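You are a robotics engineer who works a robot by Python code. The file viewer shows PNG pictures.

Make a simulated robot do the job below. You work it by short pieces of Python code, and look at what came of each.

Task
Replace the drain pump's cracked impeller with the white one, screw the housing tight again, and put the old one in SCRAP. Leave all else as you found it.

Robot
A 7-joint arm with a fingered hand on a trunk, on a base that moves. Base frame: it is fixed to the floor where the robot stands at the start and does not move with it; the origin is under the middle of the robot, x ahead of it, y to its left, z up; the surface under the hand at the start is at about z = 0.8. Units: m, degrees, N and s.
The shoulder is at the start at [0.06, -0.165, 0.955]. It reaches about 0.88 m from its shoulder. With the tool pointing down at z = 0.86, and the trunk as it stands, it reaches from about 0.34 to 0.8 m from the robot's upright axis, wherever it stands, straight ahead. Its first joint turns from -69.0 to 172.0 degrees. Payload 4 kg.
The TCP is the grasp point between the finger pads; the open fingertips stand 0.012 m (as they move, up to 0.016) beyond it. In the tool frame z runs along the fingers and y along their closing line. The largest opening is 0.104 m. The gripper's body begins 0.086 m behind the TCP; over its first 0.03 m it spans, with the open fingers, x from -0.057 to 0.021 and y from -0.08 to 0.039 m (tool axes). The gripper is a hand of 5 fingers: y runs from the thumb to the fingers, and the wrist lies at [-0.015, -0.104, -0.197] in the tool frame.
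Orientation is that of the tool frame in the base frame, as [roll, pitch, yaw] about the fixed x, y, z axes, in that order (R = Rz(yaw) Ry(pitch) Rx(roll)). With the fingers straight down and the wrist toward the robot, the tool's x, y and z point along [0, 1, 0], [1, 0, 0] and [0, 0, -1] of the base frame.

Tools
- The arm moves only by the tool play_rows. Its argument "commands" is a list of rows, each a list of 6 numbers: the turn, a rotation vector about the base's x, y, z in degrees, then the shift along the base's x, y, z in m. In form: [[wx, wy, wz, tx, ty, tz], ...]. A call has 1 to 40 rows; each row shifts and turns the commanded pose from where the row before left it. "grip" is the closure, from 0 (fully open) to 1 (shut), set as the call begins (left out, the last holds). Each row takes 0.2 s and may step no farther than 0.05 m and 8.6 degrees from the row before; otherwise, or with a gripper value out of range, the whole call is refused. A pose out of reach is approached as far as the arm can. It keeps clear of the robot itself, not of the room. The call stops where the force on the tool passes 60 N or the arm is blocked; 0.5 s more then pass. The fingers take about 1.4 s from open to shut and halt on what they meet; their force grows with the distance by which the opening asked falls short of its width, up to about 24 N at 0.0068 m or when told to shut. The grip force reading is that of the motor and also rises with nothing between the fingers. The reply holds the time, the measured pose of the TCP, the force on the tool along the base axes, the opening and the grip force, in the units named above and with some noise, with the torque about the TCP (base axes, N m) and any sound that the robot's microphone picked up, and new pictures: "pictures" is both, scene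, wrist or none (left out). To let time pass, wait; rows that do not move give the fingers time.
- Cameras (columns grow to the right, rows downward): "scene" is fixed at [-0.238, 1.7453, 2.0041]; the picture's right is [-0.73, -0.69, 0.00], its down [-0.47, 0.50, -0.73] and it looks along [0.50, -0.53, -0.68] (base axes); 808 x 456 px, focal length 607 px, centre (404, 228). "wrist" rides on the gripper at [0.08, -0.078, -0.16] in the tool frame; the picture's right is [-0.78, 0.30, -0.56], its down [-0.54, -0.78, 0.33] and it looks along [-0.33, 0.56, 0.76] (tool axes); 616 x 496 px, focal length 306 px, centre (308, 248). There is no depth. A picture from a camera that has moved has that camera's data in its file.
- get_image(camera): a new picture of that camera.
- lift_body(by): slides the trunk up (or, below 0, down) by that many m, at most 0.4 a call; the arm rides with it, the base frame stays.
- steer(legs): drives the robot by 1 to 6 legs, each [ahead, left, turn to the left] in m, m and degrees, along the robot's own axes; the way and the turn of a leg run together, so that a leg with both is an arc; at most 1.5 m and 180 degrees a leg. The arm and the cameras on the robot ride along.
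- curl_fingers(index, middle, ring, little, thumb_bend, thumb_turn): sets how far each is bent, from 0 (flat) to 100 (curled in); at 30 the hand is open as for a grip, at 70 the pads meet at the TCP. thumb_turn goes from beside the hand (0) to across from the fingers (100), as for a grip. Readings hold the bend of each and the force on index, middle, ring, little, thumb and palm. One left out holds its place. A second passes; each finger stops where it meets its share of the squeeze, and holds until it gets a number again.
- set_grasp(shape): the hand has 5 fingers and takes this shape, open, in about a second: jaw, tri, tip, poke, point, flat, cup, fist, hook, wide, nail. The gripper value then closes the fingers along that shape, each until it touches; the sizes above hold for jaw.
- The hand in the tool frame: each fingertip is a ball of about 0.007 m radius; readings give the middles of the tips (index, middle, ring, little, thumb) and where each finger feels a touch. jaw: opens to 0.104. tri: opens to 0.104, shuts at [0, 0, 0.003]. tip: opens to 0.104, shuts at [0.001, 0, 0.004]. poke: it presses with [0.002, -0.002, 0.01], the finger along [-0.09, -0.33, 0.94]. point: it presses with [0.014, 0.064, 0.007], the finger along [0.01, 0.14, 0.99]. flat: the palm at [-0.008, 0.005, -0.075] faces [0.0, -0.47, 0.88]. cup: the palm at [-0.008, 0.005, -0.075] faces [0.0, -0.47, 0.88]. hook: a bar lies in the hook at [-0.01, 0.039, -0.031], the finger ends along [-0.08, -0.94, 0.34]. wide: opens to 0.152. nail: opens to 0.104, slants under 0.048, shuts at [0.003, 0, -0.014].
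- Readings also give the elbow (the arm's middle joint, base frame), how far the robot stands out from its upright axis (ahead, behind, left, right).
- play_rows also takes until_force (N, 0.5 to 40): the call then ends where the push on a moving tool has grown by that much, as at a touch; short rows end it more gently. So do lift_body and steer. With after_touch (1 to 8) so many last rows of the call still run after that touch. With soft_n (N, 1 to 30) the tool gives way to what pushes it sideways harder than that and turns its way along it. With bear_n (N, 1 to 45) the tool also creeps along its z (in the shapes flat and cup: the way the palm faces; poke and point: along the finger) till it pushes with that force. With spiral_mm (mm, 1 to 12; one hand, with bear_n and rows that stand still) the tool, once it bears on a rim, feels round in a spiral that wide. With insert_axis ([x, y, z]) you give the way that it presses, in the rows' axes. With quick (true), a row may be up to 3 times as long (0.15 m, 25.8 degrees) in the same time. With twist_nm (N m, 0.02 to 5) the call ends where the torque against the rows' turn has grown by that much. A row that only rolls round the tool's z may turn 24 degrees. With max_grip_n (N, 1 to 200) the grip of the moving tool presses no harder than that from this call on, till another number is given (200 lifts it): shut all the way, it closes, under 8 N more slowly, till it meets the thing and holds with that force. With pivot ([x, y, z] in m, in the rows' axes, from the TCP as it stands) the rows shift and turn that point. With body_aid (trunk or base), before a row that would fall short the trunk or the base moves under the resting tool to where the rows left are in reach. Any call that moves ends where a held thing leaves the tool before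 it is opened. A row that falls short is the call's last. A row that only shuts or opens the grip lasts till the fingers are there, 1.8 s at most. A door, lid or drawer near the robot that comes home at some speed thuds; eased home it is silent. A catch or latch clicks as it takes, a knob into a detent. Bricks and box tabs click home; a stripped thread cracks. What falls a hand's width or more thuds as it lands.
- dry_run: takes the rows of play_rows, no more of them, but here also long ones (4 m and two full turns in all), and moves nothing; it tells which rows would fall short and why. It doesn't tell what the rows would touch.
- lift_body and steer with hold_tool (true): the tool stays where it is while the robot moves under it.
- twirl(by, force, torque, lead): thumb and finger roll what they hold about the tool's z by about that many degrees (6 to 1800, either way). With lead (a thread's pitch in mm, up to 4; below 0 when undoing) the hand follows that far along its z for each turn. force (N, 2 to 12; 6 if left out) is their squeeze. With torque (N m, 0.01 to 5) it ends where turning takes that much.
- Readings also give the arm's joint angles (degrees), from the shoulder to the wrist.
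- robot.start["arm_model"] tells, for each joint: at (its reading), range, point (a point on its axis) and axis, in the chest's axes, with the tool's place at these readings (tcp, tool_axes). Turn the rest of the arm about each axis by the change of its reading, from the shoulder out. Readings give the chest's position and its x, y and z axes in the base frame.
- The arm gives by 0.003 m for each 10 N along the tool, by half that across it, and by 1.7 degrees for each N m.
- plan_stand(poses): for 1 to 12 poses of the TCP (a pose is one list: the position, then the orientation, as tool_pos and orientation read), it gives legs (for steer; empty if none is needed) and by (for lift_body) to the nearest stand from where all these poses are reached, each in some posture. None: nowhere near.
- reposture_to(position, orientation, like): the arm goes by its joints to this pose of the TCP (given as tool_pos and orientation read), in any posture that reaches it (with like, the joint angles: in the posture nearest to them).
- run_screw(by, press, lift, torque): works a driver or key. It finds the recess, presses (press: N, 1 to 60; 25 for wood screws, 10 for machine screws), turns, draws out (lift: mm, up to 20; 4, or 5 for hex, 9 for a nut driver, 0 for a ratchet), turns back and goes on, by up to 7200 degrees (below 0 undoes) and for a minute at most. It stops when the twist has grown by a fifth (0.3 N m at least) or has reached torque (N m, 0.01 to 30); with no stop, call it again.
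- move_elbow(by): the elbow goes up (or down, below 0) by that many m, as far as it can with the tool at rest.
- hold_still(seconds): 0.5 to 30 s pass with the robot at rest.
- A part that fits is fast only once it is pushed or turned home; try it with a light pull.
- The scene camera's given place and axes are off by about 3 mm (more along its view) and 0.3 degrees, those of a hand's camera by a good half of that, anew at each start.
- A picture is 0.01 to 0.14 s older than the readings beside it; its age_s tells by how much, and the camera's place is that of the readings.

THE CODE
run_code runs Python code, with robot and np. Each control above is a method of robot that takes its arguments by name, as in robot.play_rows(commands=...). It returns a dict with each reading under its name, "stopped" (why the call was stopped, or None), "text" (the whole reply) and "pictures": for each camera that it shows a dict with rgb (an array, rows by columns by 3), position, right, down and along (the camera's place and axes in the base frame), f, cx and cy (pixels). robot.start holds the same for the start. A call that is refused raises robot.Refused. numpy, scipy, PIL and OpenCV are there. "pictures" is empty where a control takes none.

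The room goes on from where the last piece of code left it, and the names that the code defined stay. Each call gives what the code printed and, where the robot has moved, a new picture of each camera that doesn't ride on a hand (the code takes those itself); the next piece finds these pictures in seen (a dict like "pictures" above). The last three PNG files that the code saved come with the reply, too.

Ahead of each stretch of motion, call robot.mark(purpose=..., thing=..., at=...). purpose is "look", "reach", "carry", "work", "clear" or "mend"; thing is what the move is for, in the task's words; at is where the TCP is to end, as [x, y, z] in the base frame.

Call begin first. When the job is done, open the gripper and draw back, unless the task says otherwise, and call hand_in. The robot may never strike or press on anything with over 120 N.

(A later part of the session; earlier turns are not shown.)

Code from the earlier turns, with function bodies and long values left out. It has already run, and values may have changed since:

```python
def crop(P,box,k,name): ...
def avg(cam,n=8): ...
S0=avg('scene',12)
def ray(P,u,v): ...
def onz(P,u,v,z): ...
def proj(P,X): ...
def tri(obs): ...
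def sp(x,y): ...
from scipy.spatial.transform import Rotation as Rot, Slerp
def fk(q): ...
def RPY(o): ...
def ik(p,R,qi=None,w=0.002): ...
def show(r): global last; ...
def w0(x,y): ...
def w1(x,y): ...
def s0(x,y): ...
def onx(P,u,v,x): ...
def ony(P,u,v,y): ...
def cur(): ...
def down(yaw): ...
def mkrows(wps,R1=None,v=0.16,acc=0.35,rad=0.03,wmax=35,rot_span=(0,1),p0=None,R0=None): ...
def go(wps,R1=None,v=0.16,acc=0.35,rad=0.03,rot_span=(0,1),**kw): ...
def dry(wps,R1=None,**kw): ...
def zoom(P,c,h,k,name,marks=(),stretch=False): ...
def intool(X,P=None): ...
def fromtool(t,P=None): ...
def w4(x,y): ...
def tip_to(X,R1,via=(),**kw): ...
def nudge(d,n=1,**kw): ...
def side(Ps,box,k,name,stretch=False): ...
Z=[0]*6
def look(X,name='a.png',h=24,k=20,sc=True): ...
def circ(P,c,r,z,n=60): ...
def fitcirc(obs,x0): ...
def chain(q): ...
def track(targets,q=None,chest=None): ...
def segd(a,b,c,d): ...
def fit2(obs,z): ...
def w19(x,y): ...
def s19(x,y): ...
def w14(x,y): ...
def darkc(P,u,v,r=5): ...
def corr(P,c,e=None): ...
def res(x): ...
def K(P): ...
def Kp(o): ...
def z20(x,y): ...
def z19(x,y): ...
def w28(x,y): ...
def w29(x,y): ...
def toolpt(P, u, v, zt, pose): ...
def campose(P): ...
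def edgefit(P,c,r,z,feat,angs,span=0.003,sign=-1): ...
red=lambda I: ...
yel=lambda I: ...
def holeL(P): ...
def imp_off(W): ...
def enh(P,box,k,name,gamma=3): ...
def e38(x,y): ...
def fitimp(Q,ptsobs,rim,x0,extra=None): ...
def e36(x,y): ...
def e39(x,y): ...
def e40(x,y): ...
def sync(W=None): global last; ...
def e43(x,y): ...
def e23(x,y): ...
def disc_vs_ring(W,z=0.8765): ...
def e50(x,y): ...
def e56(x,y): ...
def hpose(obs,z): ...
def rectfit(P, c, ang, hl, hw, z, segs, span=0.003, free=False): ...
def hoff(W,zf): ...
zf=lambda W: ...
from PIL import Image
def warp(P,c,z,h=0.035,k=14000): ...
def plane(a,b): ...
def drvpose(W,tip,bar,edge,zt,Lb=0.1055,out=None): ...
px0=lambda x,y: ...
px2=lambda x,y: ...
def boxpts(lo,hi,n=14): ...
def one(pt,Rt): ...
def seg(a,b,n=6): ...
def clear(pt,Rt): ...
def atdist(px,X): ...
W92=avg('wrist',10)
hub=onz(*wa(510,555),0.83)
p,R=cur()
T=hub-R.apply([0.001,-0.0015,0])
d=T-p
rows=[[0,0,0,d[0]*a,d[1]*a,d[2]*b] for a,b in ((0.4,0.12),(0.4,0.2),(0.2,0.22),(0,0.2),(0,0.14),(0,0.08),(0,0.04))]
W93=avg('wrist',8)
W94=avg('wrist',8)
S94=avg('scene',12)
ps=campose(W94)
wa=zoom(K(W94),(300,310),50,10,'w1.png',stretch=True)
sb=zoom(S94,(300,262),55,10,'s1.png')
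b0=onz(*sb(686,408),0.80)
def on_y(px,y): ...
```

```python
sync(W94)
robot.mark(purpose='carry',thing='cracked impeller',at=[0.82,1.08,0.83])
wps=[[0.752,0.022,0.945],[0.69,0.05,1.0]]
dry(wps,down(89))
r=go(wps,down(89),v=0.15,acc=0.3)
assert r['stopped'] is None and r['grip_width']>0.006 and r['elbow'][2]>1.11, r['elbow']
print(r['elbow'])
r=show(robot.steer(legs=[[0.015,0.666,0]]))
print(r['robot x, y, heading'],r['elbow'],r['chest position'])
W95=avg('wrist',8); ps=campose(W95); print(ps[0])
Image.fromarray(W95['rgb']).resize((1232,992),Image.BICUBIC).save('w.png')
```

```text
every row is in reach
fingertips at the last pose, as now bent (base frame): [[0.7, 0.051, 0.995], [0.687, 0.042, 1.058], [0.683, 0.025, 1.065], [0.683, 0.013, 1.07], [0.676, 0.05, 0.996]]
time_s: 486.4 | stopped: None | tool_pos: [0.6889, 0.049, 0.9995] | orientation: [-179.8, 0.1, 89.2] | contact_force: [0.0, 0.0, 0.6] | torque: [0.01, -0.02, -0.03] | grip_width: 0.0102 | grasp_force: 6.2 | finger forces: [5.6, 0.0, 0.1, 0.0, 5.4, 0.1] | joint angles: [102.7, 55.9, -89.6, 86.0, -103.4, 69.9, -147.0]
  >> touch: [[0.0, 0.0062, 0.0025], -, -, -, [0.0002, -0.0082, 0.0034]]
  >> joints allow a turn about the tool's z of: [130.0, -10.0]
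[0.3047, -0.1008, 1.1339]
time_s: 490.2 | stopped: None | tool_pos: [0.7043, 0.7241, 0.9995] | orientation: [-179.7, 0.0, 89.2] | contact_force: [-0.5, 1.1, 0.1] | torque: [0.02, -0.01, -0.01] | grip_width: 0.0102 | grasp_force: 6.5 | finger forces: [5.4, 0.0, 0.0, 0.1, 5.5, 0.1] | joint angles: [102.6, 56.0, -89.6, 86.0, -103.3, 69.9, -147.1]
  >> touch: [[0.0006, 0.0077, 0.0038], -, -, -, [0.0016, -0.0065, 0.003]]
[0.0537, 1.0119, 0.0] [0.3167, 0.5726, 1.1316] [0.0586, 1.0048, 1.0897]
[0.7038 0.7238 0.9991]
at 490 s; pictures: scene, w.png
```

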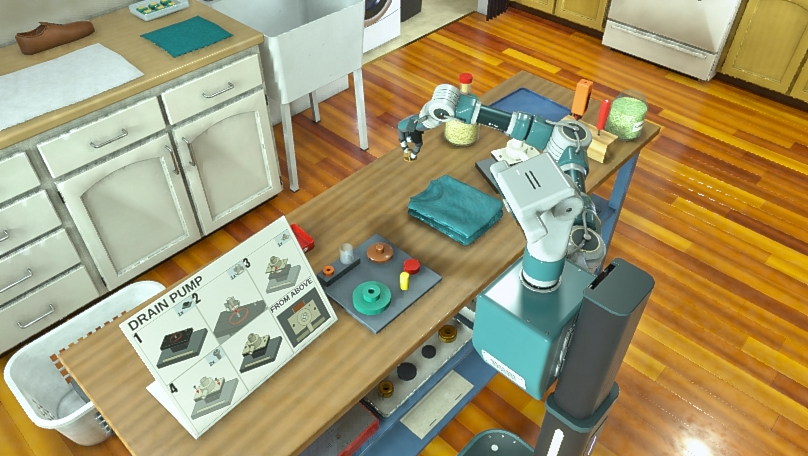

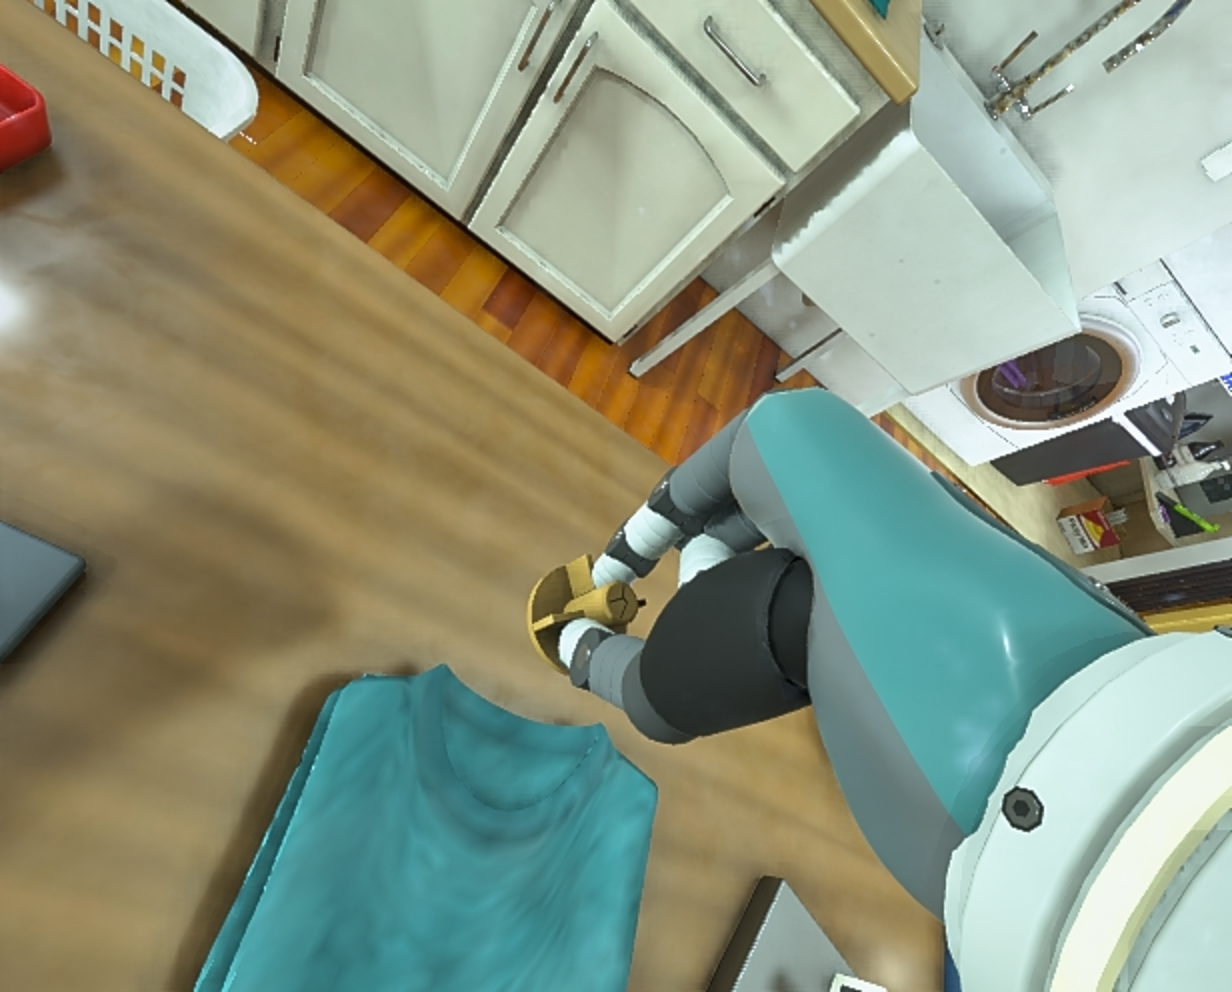

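```python
sync(W95)
Y=117; RS=Rot.from_rotvec(np.radians(-7)*np.array([-np.sin(np.radians(Y-90)),np.cos(np.radians(Y-90)),0]))*down(Y)
wps=[[0.745,0.90,0.975],[0.785,1.015,0.915]]
print(robot.dry_run(commands=mkrows(wps+[[0.82,1.08,0.87],[0.82,1.08,0.825]],RS,rot_span=(0,0.65)))['text'])
r=go(wps,RS,v=0.18,acc=0.3)
print(r['elbow'])
W96=avg('wrist',8); ps=campose(W96); print(ps[0])
Image.fromarray(W96['rgb']).resize((1232,992),Image.BICUBIC).save('w.png')
```

```text
every row is in reach
fingertips at the last pose, as now bent (base frame): [[0.829, 1.087, 0.823], [0.815, 1.07, 0.884], [0.819, 1.053, 0.891], [0.824, 1.042, 0.896], [0.809, 1.077, 0.822]]
time_s: 493.1 | stopped: None | tool_pos: [0.7851, 1.0172, 0.9158] | orientation: [172.9, 0.1, 116.9] | contact_force: [-0.6, -0.1, -0.3] | torque: [0.0, -0.02, 0.01] | grip_width: 0.0099 | grasp_force: 6.1 | finger forces: [5.6, 0.1, 0.1, 0.0, 5.4, 0.0] | joint angles: [91.5, 22.6, -90.2, 68.5, -106.5, 49.6, -154.6]
  >> touch: [[0.0001, 0.007, 0.0032], -, -, -, [-0.0011, -0.0072, 0.0031]]
  >> joints allow a turn about the tool's z of: [100.0, -10.0]
[0.4375, 0.7322, 1.0934]
[0.7854 1.0177 0.9148]
at 493 s; pictures: scene, w.png
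```

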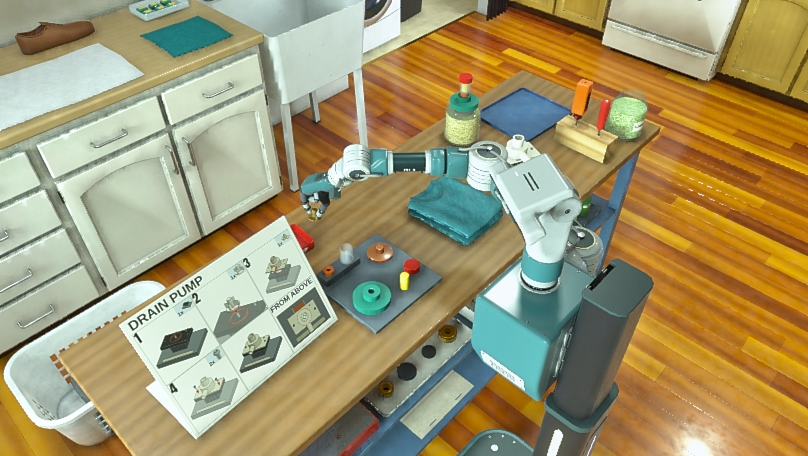

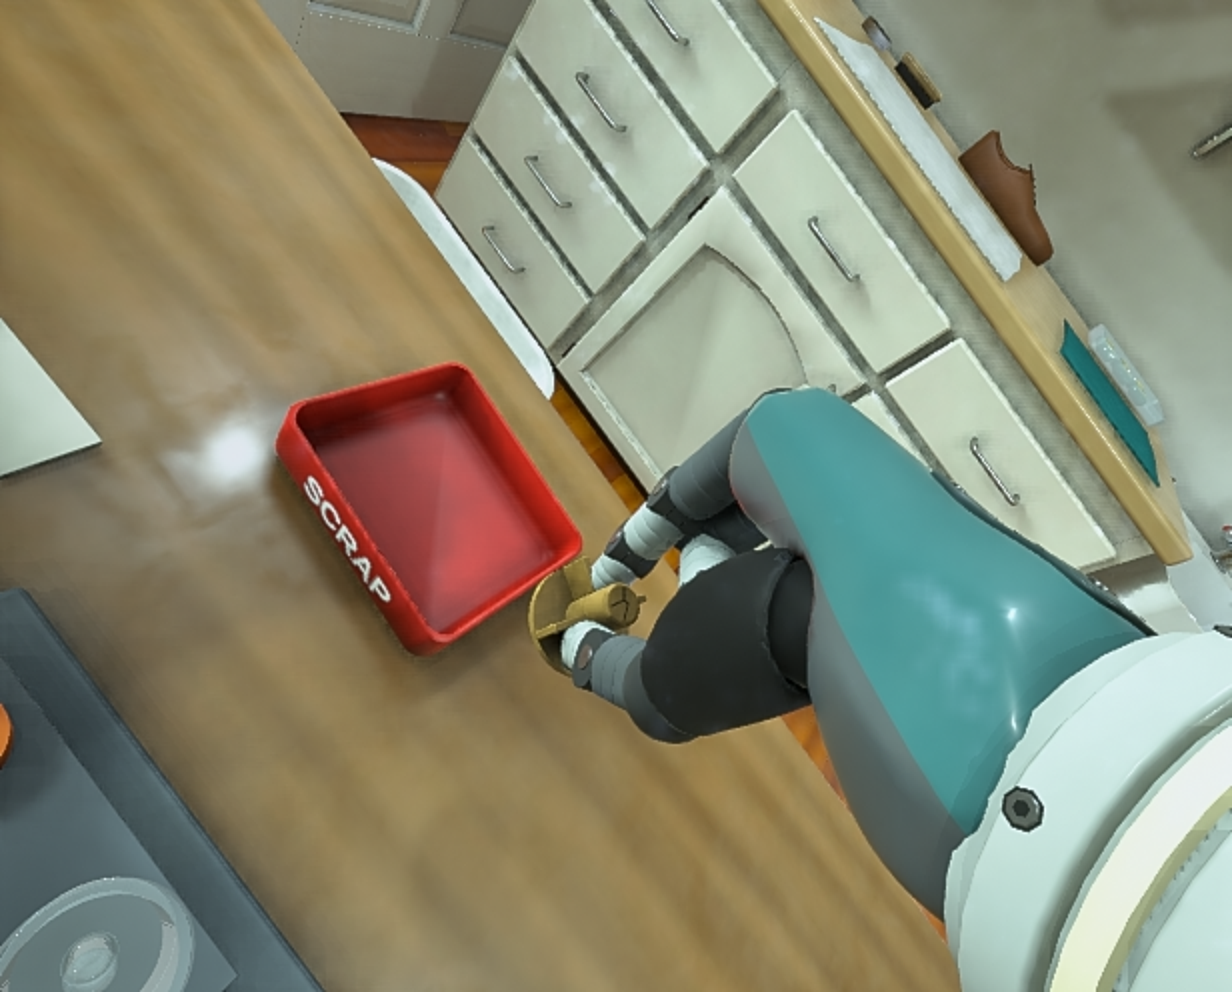

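```python
Q=K(W96); C=np.array([onz(Q,x/2,y/2,0.826) for x,y in ((288,405),(466,361),(587,546),(440,648))]); print(C.round(3),C.mean(0))
print('board foot corner',onz(Q,50.5,221,0.802))
sync(W96); p,R=cur()
c=C.mean(0); T=np.array([c[0]-0.003,c[1]-0.012,0.845]); print(T,'cam',T+R.apply([0.08,-0.078,-0.16]))
robot.mark(purpose='carry',thing='cracked impeller',at=[T[0],T[1],0.825])
r=go([[T[0],T[1],0.885],T],None,v=0.12,acc=0.3,rad=0.025)
assert r['stopped'] is None
r=show(robot.play_rows(commands=[[0,0,0,0,0,-0.003]]*9,until_force=1.5))
W97=avg('wrist',6); ps=campose(W97); print(ps[0])
Image.fromarray(W97['rgb']).resize((1232,992),Image.BICUBIC).save('w.png')
```

```text
[[0.785 1.158 0.826]
 [0.882 1.151 0.826]
 [0.873 1.034 0.826]
 [0.776 1.039 0.826]] [0.829  1.0954 0.826 ]
board foot corner [0.7283 1.1772 0.802 ]
[0.826  1.0834 0.845 ] cam [0.7031 1.1113 0.994 ]
time_s: 495.8 | stopped: None | tool_pos: [0.8279, 1.0814, 0.8467] | orientation: [172.9, 0.0, 116.8] | contact_force: [0.2, 0.0, -0.2] | torque: [0.04, -0.03, 0.02] | grip_width: 0.0093 | grasp_force: 6.1 | finger forces: [5.6, 0.0, 0.0, 0.0, 5.5, 0.0] | joint angles: [85.0, 6.0, -90.6, 44.7, -105.2, 42.7, -162.2]
  >> touch: [[0.0001, 0.008, 0.0032], -, -, -, [-0.0012, -0.0071, 0.0038]]
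  >> joints allow a turn about the tool's z of: [60.0, 0.0]
time_s: 498.4 | stopped: stopped in row 9: the force on the tool changed by as much as was asked; the commanded pose now lies on the row's line, as far along as the tool got | tool_pos: [0.8259, 1.0819, 0.8217] | orientation: [172.9, 0.1, 116.9] | contact_force: [0.2, 0.5, 1.1] | torque: [-0.05, -0.01, -0.02] | grip_width: 0.0095 | grasp_force: 5.8 | finger forces: [5.9, 0.0, 0.1, 0.0, 5.7, 0.0] | joint angles: [82.9, 5.6, -91.4, 43.7, -106.1, 40.5, -162.2]
  >> touch: [[0.0002, 0.0067, 0.0041], -, -, -, [-0.0004, -0.0067, 0.0032]]
  >> joints allow a turn about the tool's z of: [60.0, 0.0]
  >> stopped in row 9: the force on the tool changed by as much as was asked; the commanded pose now lies on the row's line, as far along as the tool got
[0.8252 1.0828 0.8211]
at 498 s; pictures: scene, w.png
```

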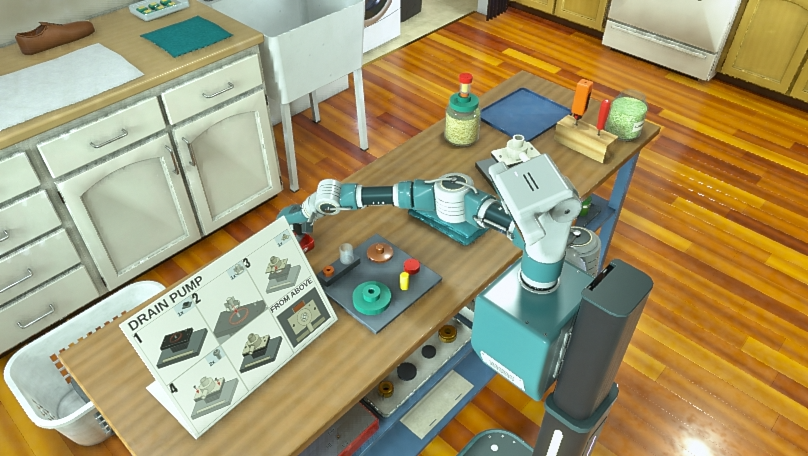

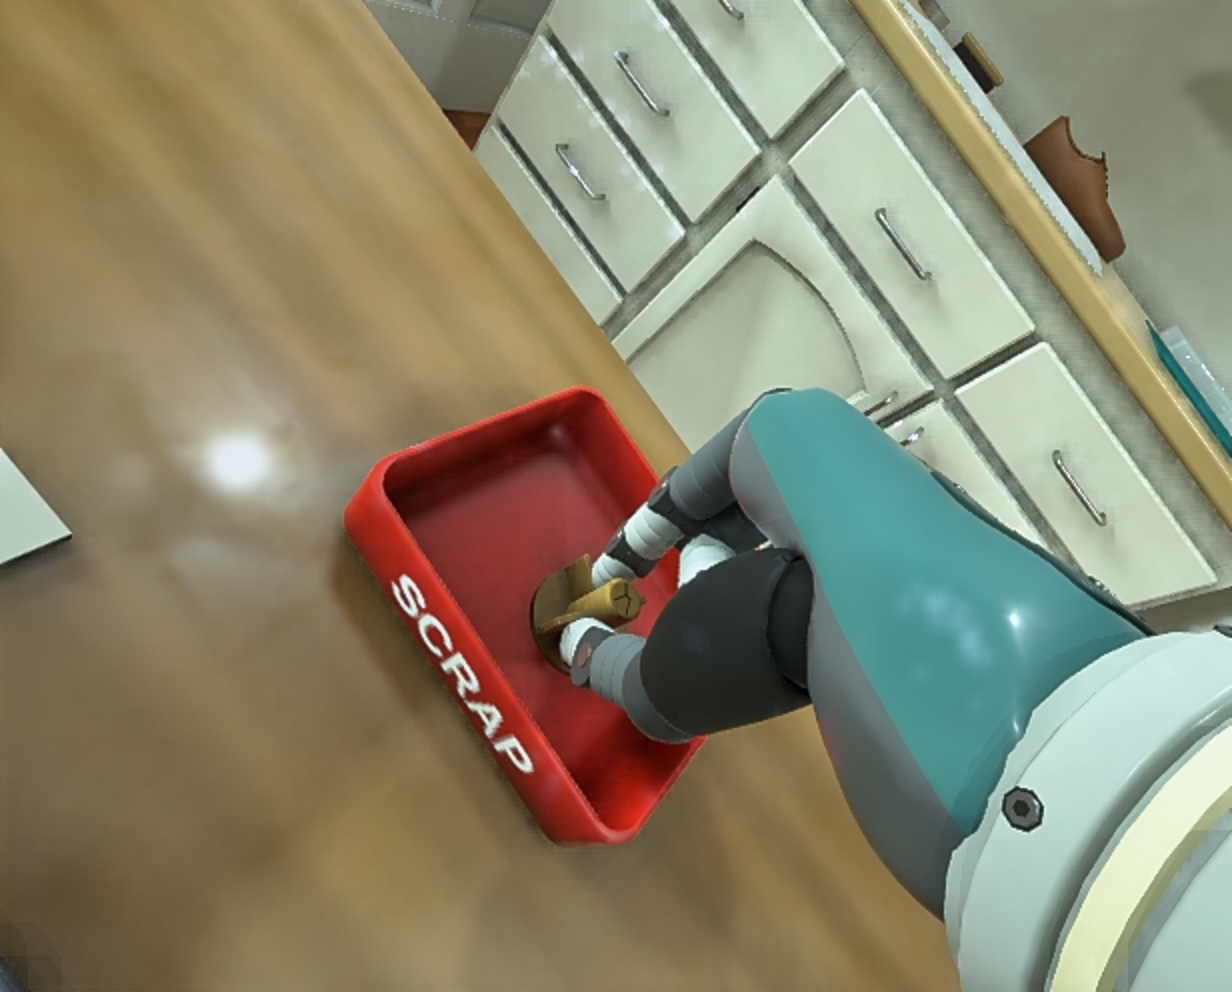

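```python
robot.mark(purpose='clear',thing='cracked impeller',at=[0.74,0.99,0.98])
up=-ps[1].apply([0,0,1])
r=show(robot.play_rows(commands=[Z]*3+[[0,0,0,*(up*d)] for d in (0.004,0.010,0.016,0.02)],grip=0.68))
assert r['stopped'] is None and r['grip_width']>0.02
r=go([[0.80,1.06,0.925],[0.74,0.99,0.98]],None,v=0.15,acc=0.4,grip=0.0)
W98=avg('wrist',8); S98=avg('scene',12)
Image.fromarray(W98['rgb']).resize((1232,992),Image.BICUBIC).save('w.png')
Image.fromarray(np.vstack([S0['rgb'],S98['rgb']])).resize((1212,1368),Image.BICUBIC).save('cmp.png')
```

```text
time_s: 501.4 | stopped: None | tool_pos: [0.8207, 1.0792, 0.8718] | orientation: [172.9, 0.0, 116.8] | contact_force: [0.1, -0.1, 0.8] | torque: [-0.01, 0.01, 0.01] | grip_width: 0.0308 | grasp_force: 0.1 | finger forces: [0.0, 0.1, 0.0, 0.0, 0.0, 0.0] | joint angles: [87.3, 8.2, -90.6, 49.0, -105.4, 45.0, -159.9]
  >> joints allow a turn about the tool's z of: [70.0, 0.0]
time_s: 503.6 | stopped: None | tool_pos: [0.7382, 0.9874, 0.9771] | orientation: [172.9, 0.1, 116.8] | contact_force: [0.2, 1.5, 0.4] | torque: [0.0, -0.01, -0.01] | grip_width: 0.0981 | grasp_force: 0.0 | finger forces: [0.0, 0.0, 0.1, 0.1, 0.0, 0.0] | joint angles: [97.6, 31.4, -88.7, 82.4, -104.9, 56.3, -150.3]
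  >> joints allow a turn about the tool's z of: [130.0, -10.0]
at 504 s; pictures: scene, w.png, cmp.png
```

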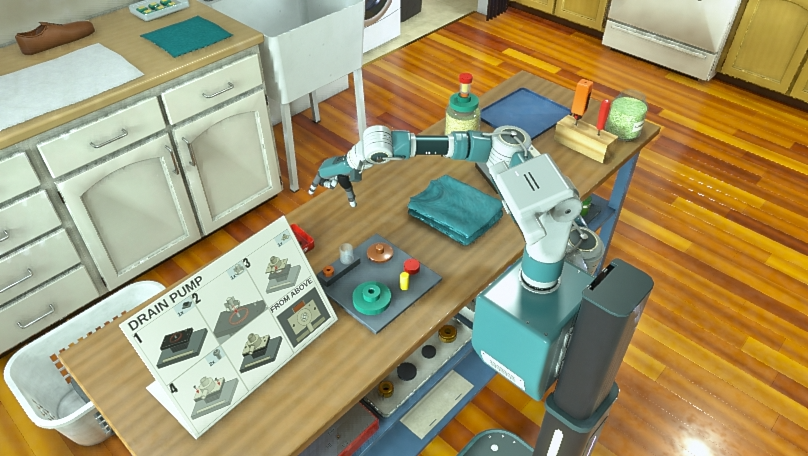

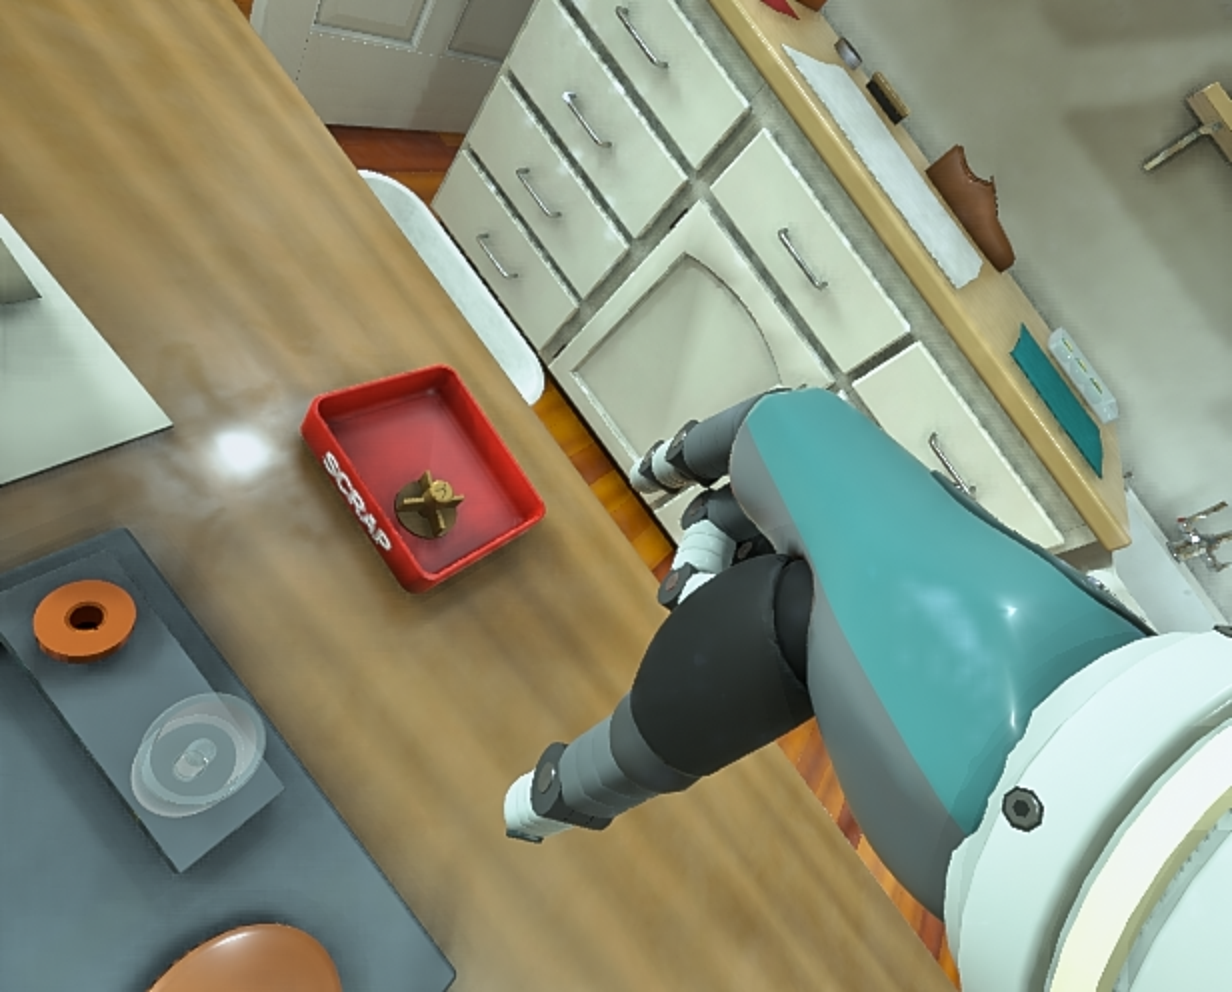

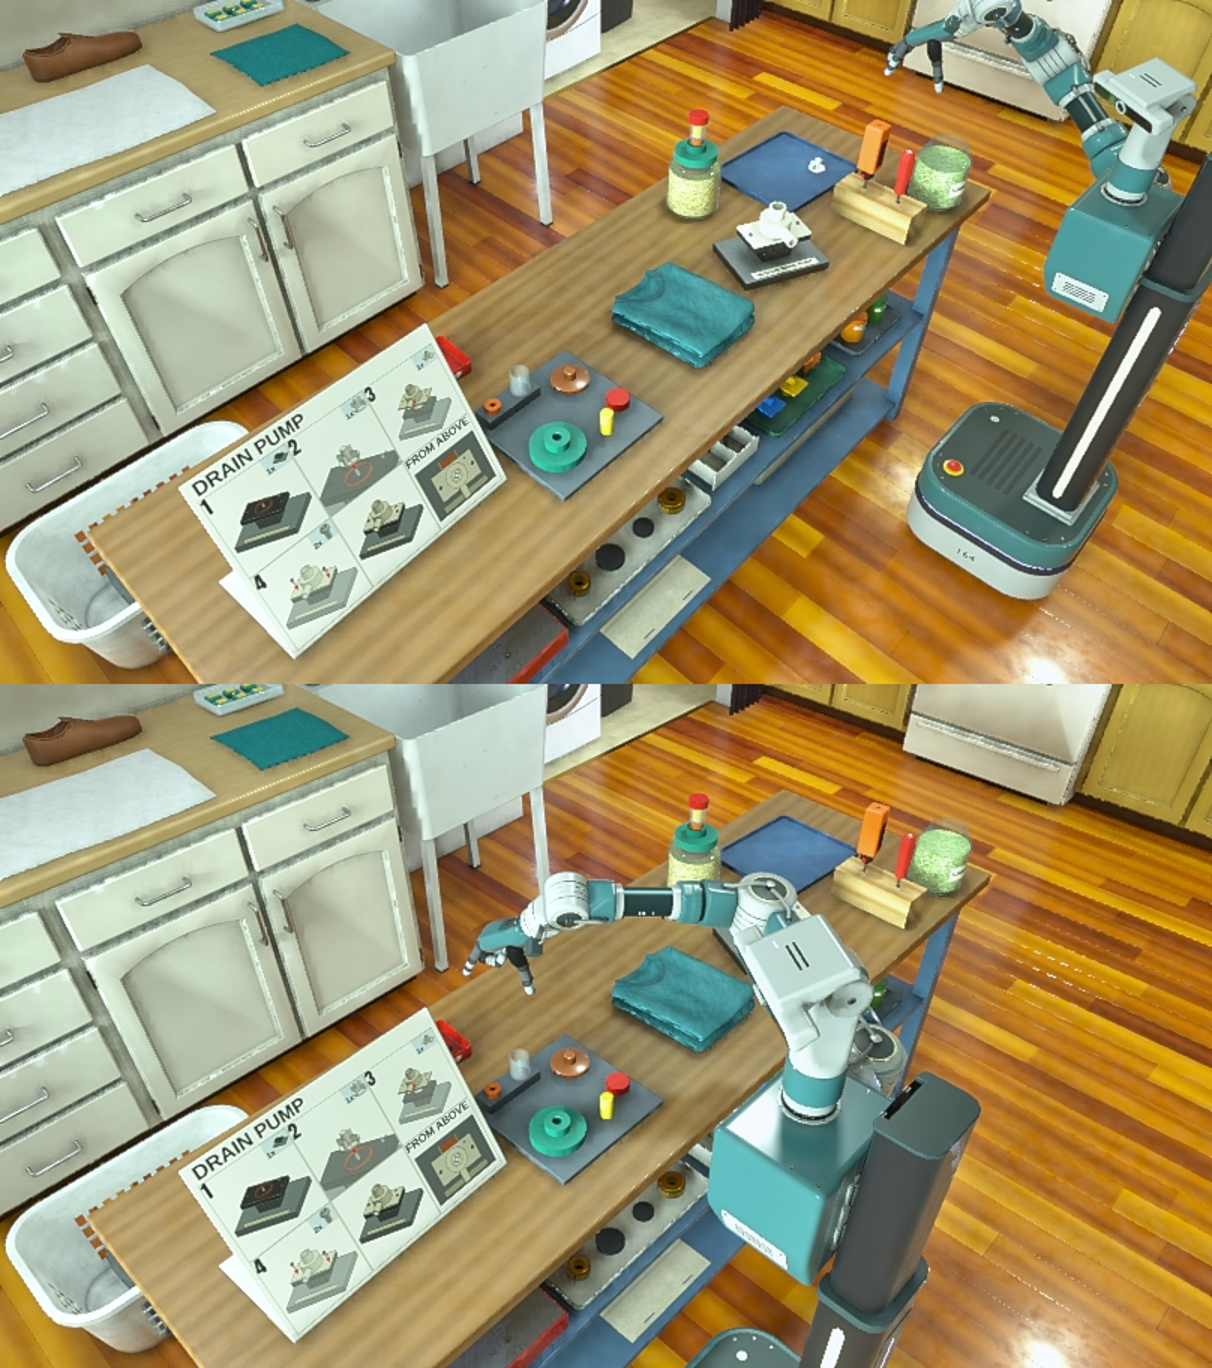

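```python
im=np.hstack([P['rgb'][125:200,468:560] for P in (S0,S94)])
Image.fromarray(im).resize((im.shape[1]*10,im.shape[0]*10),Image.BICUBIC).save('cmp.png')
```

```text
at 504 s; pictures: cmp.png
```

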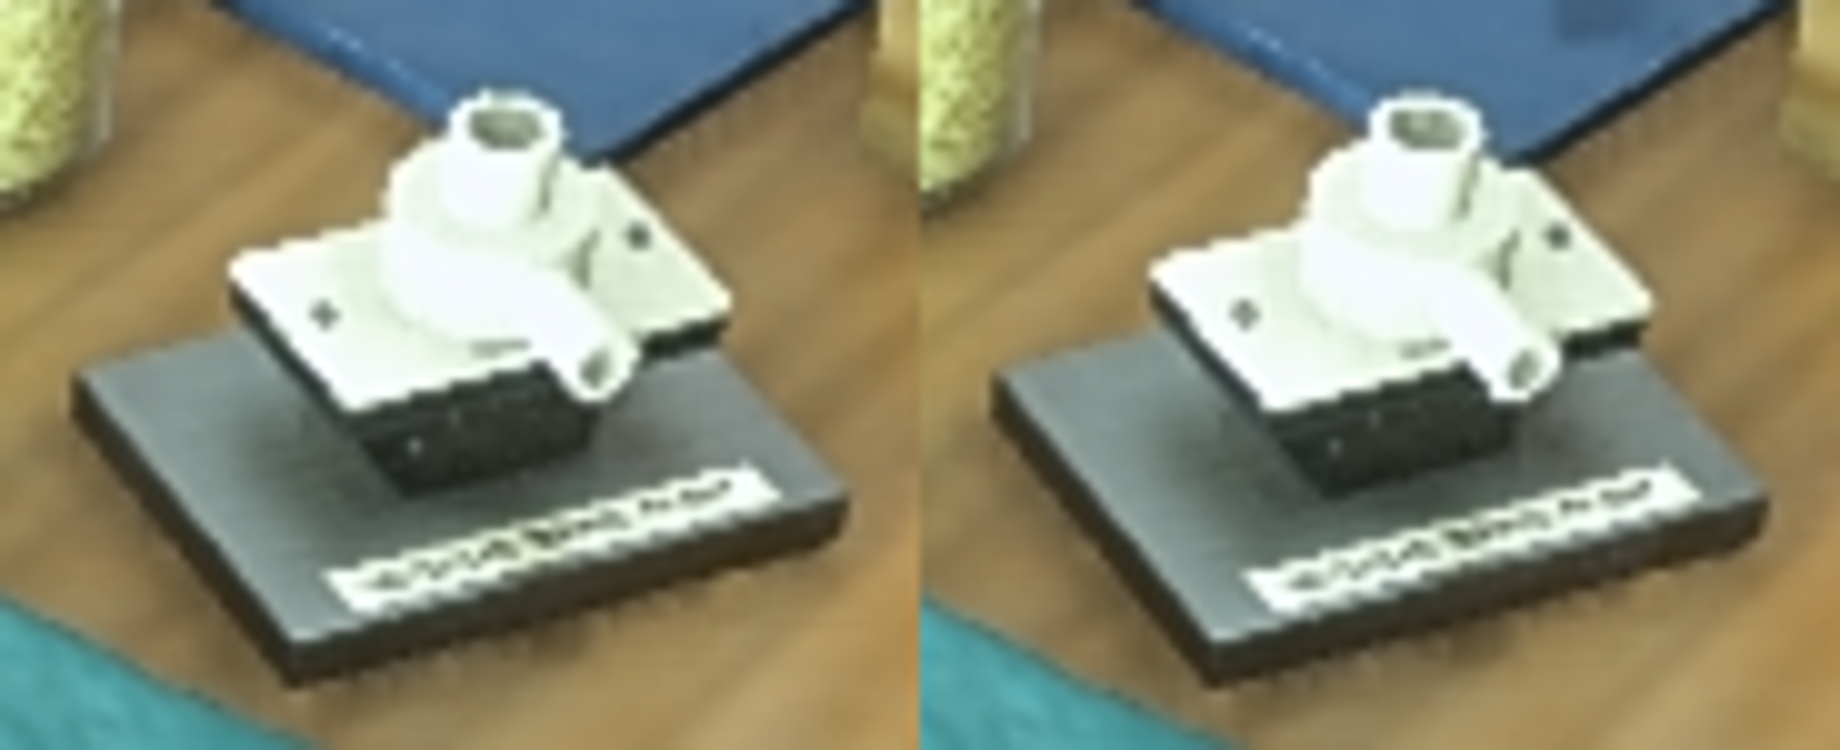

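Request:
hand_in()

```text
Handed in.
```

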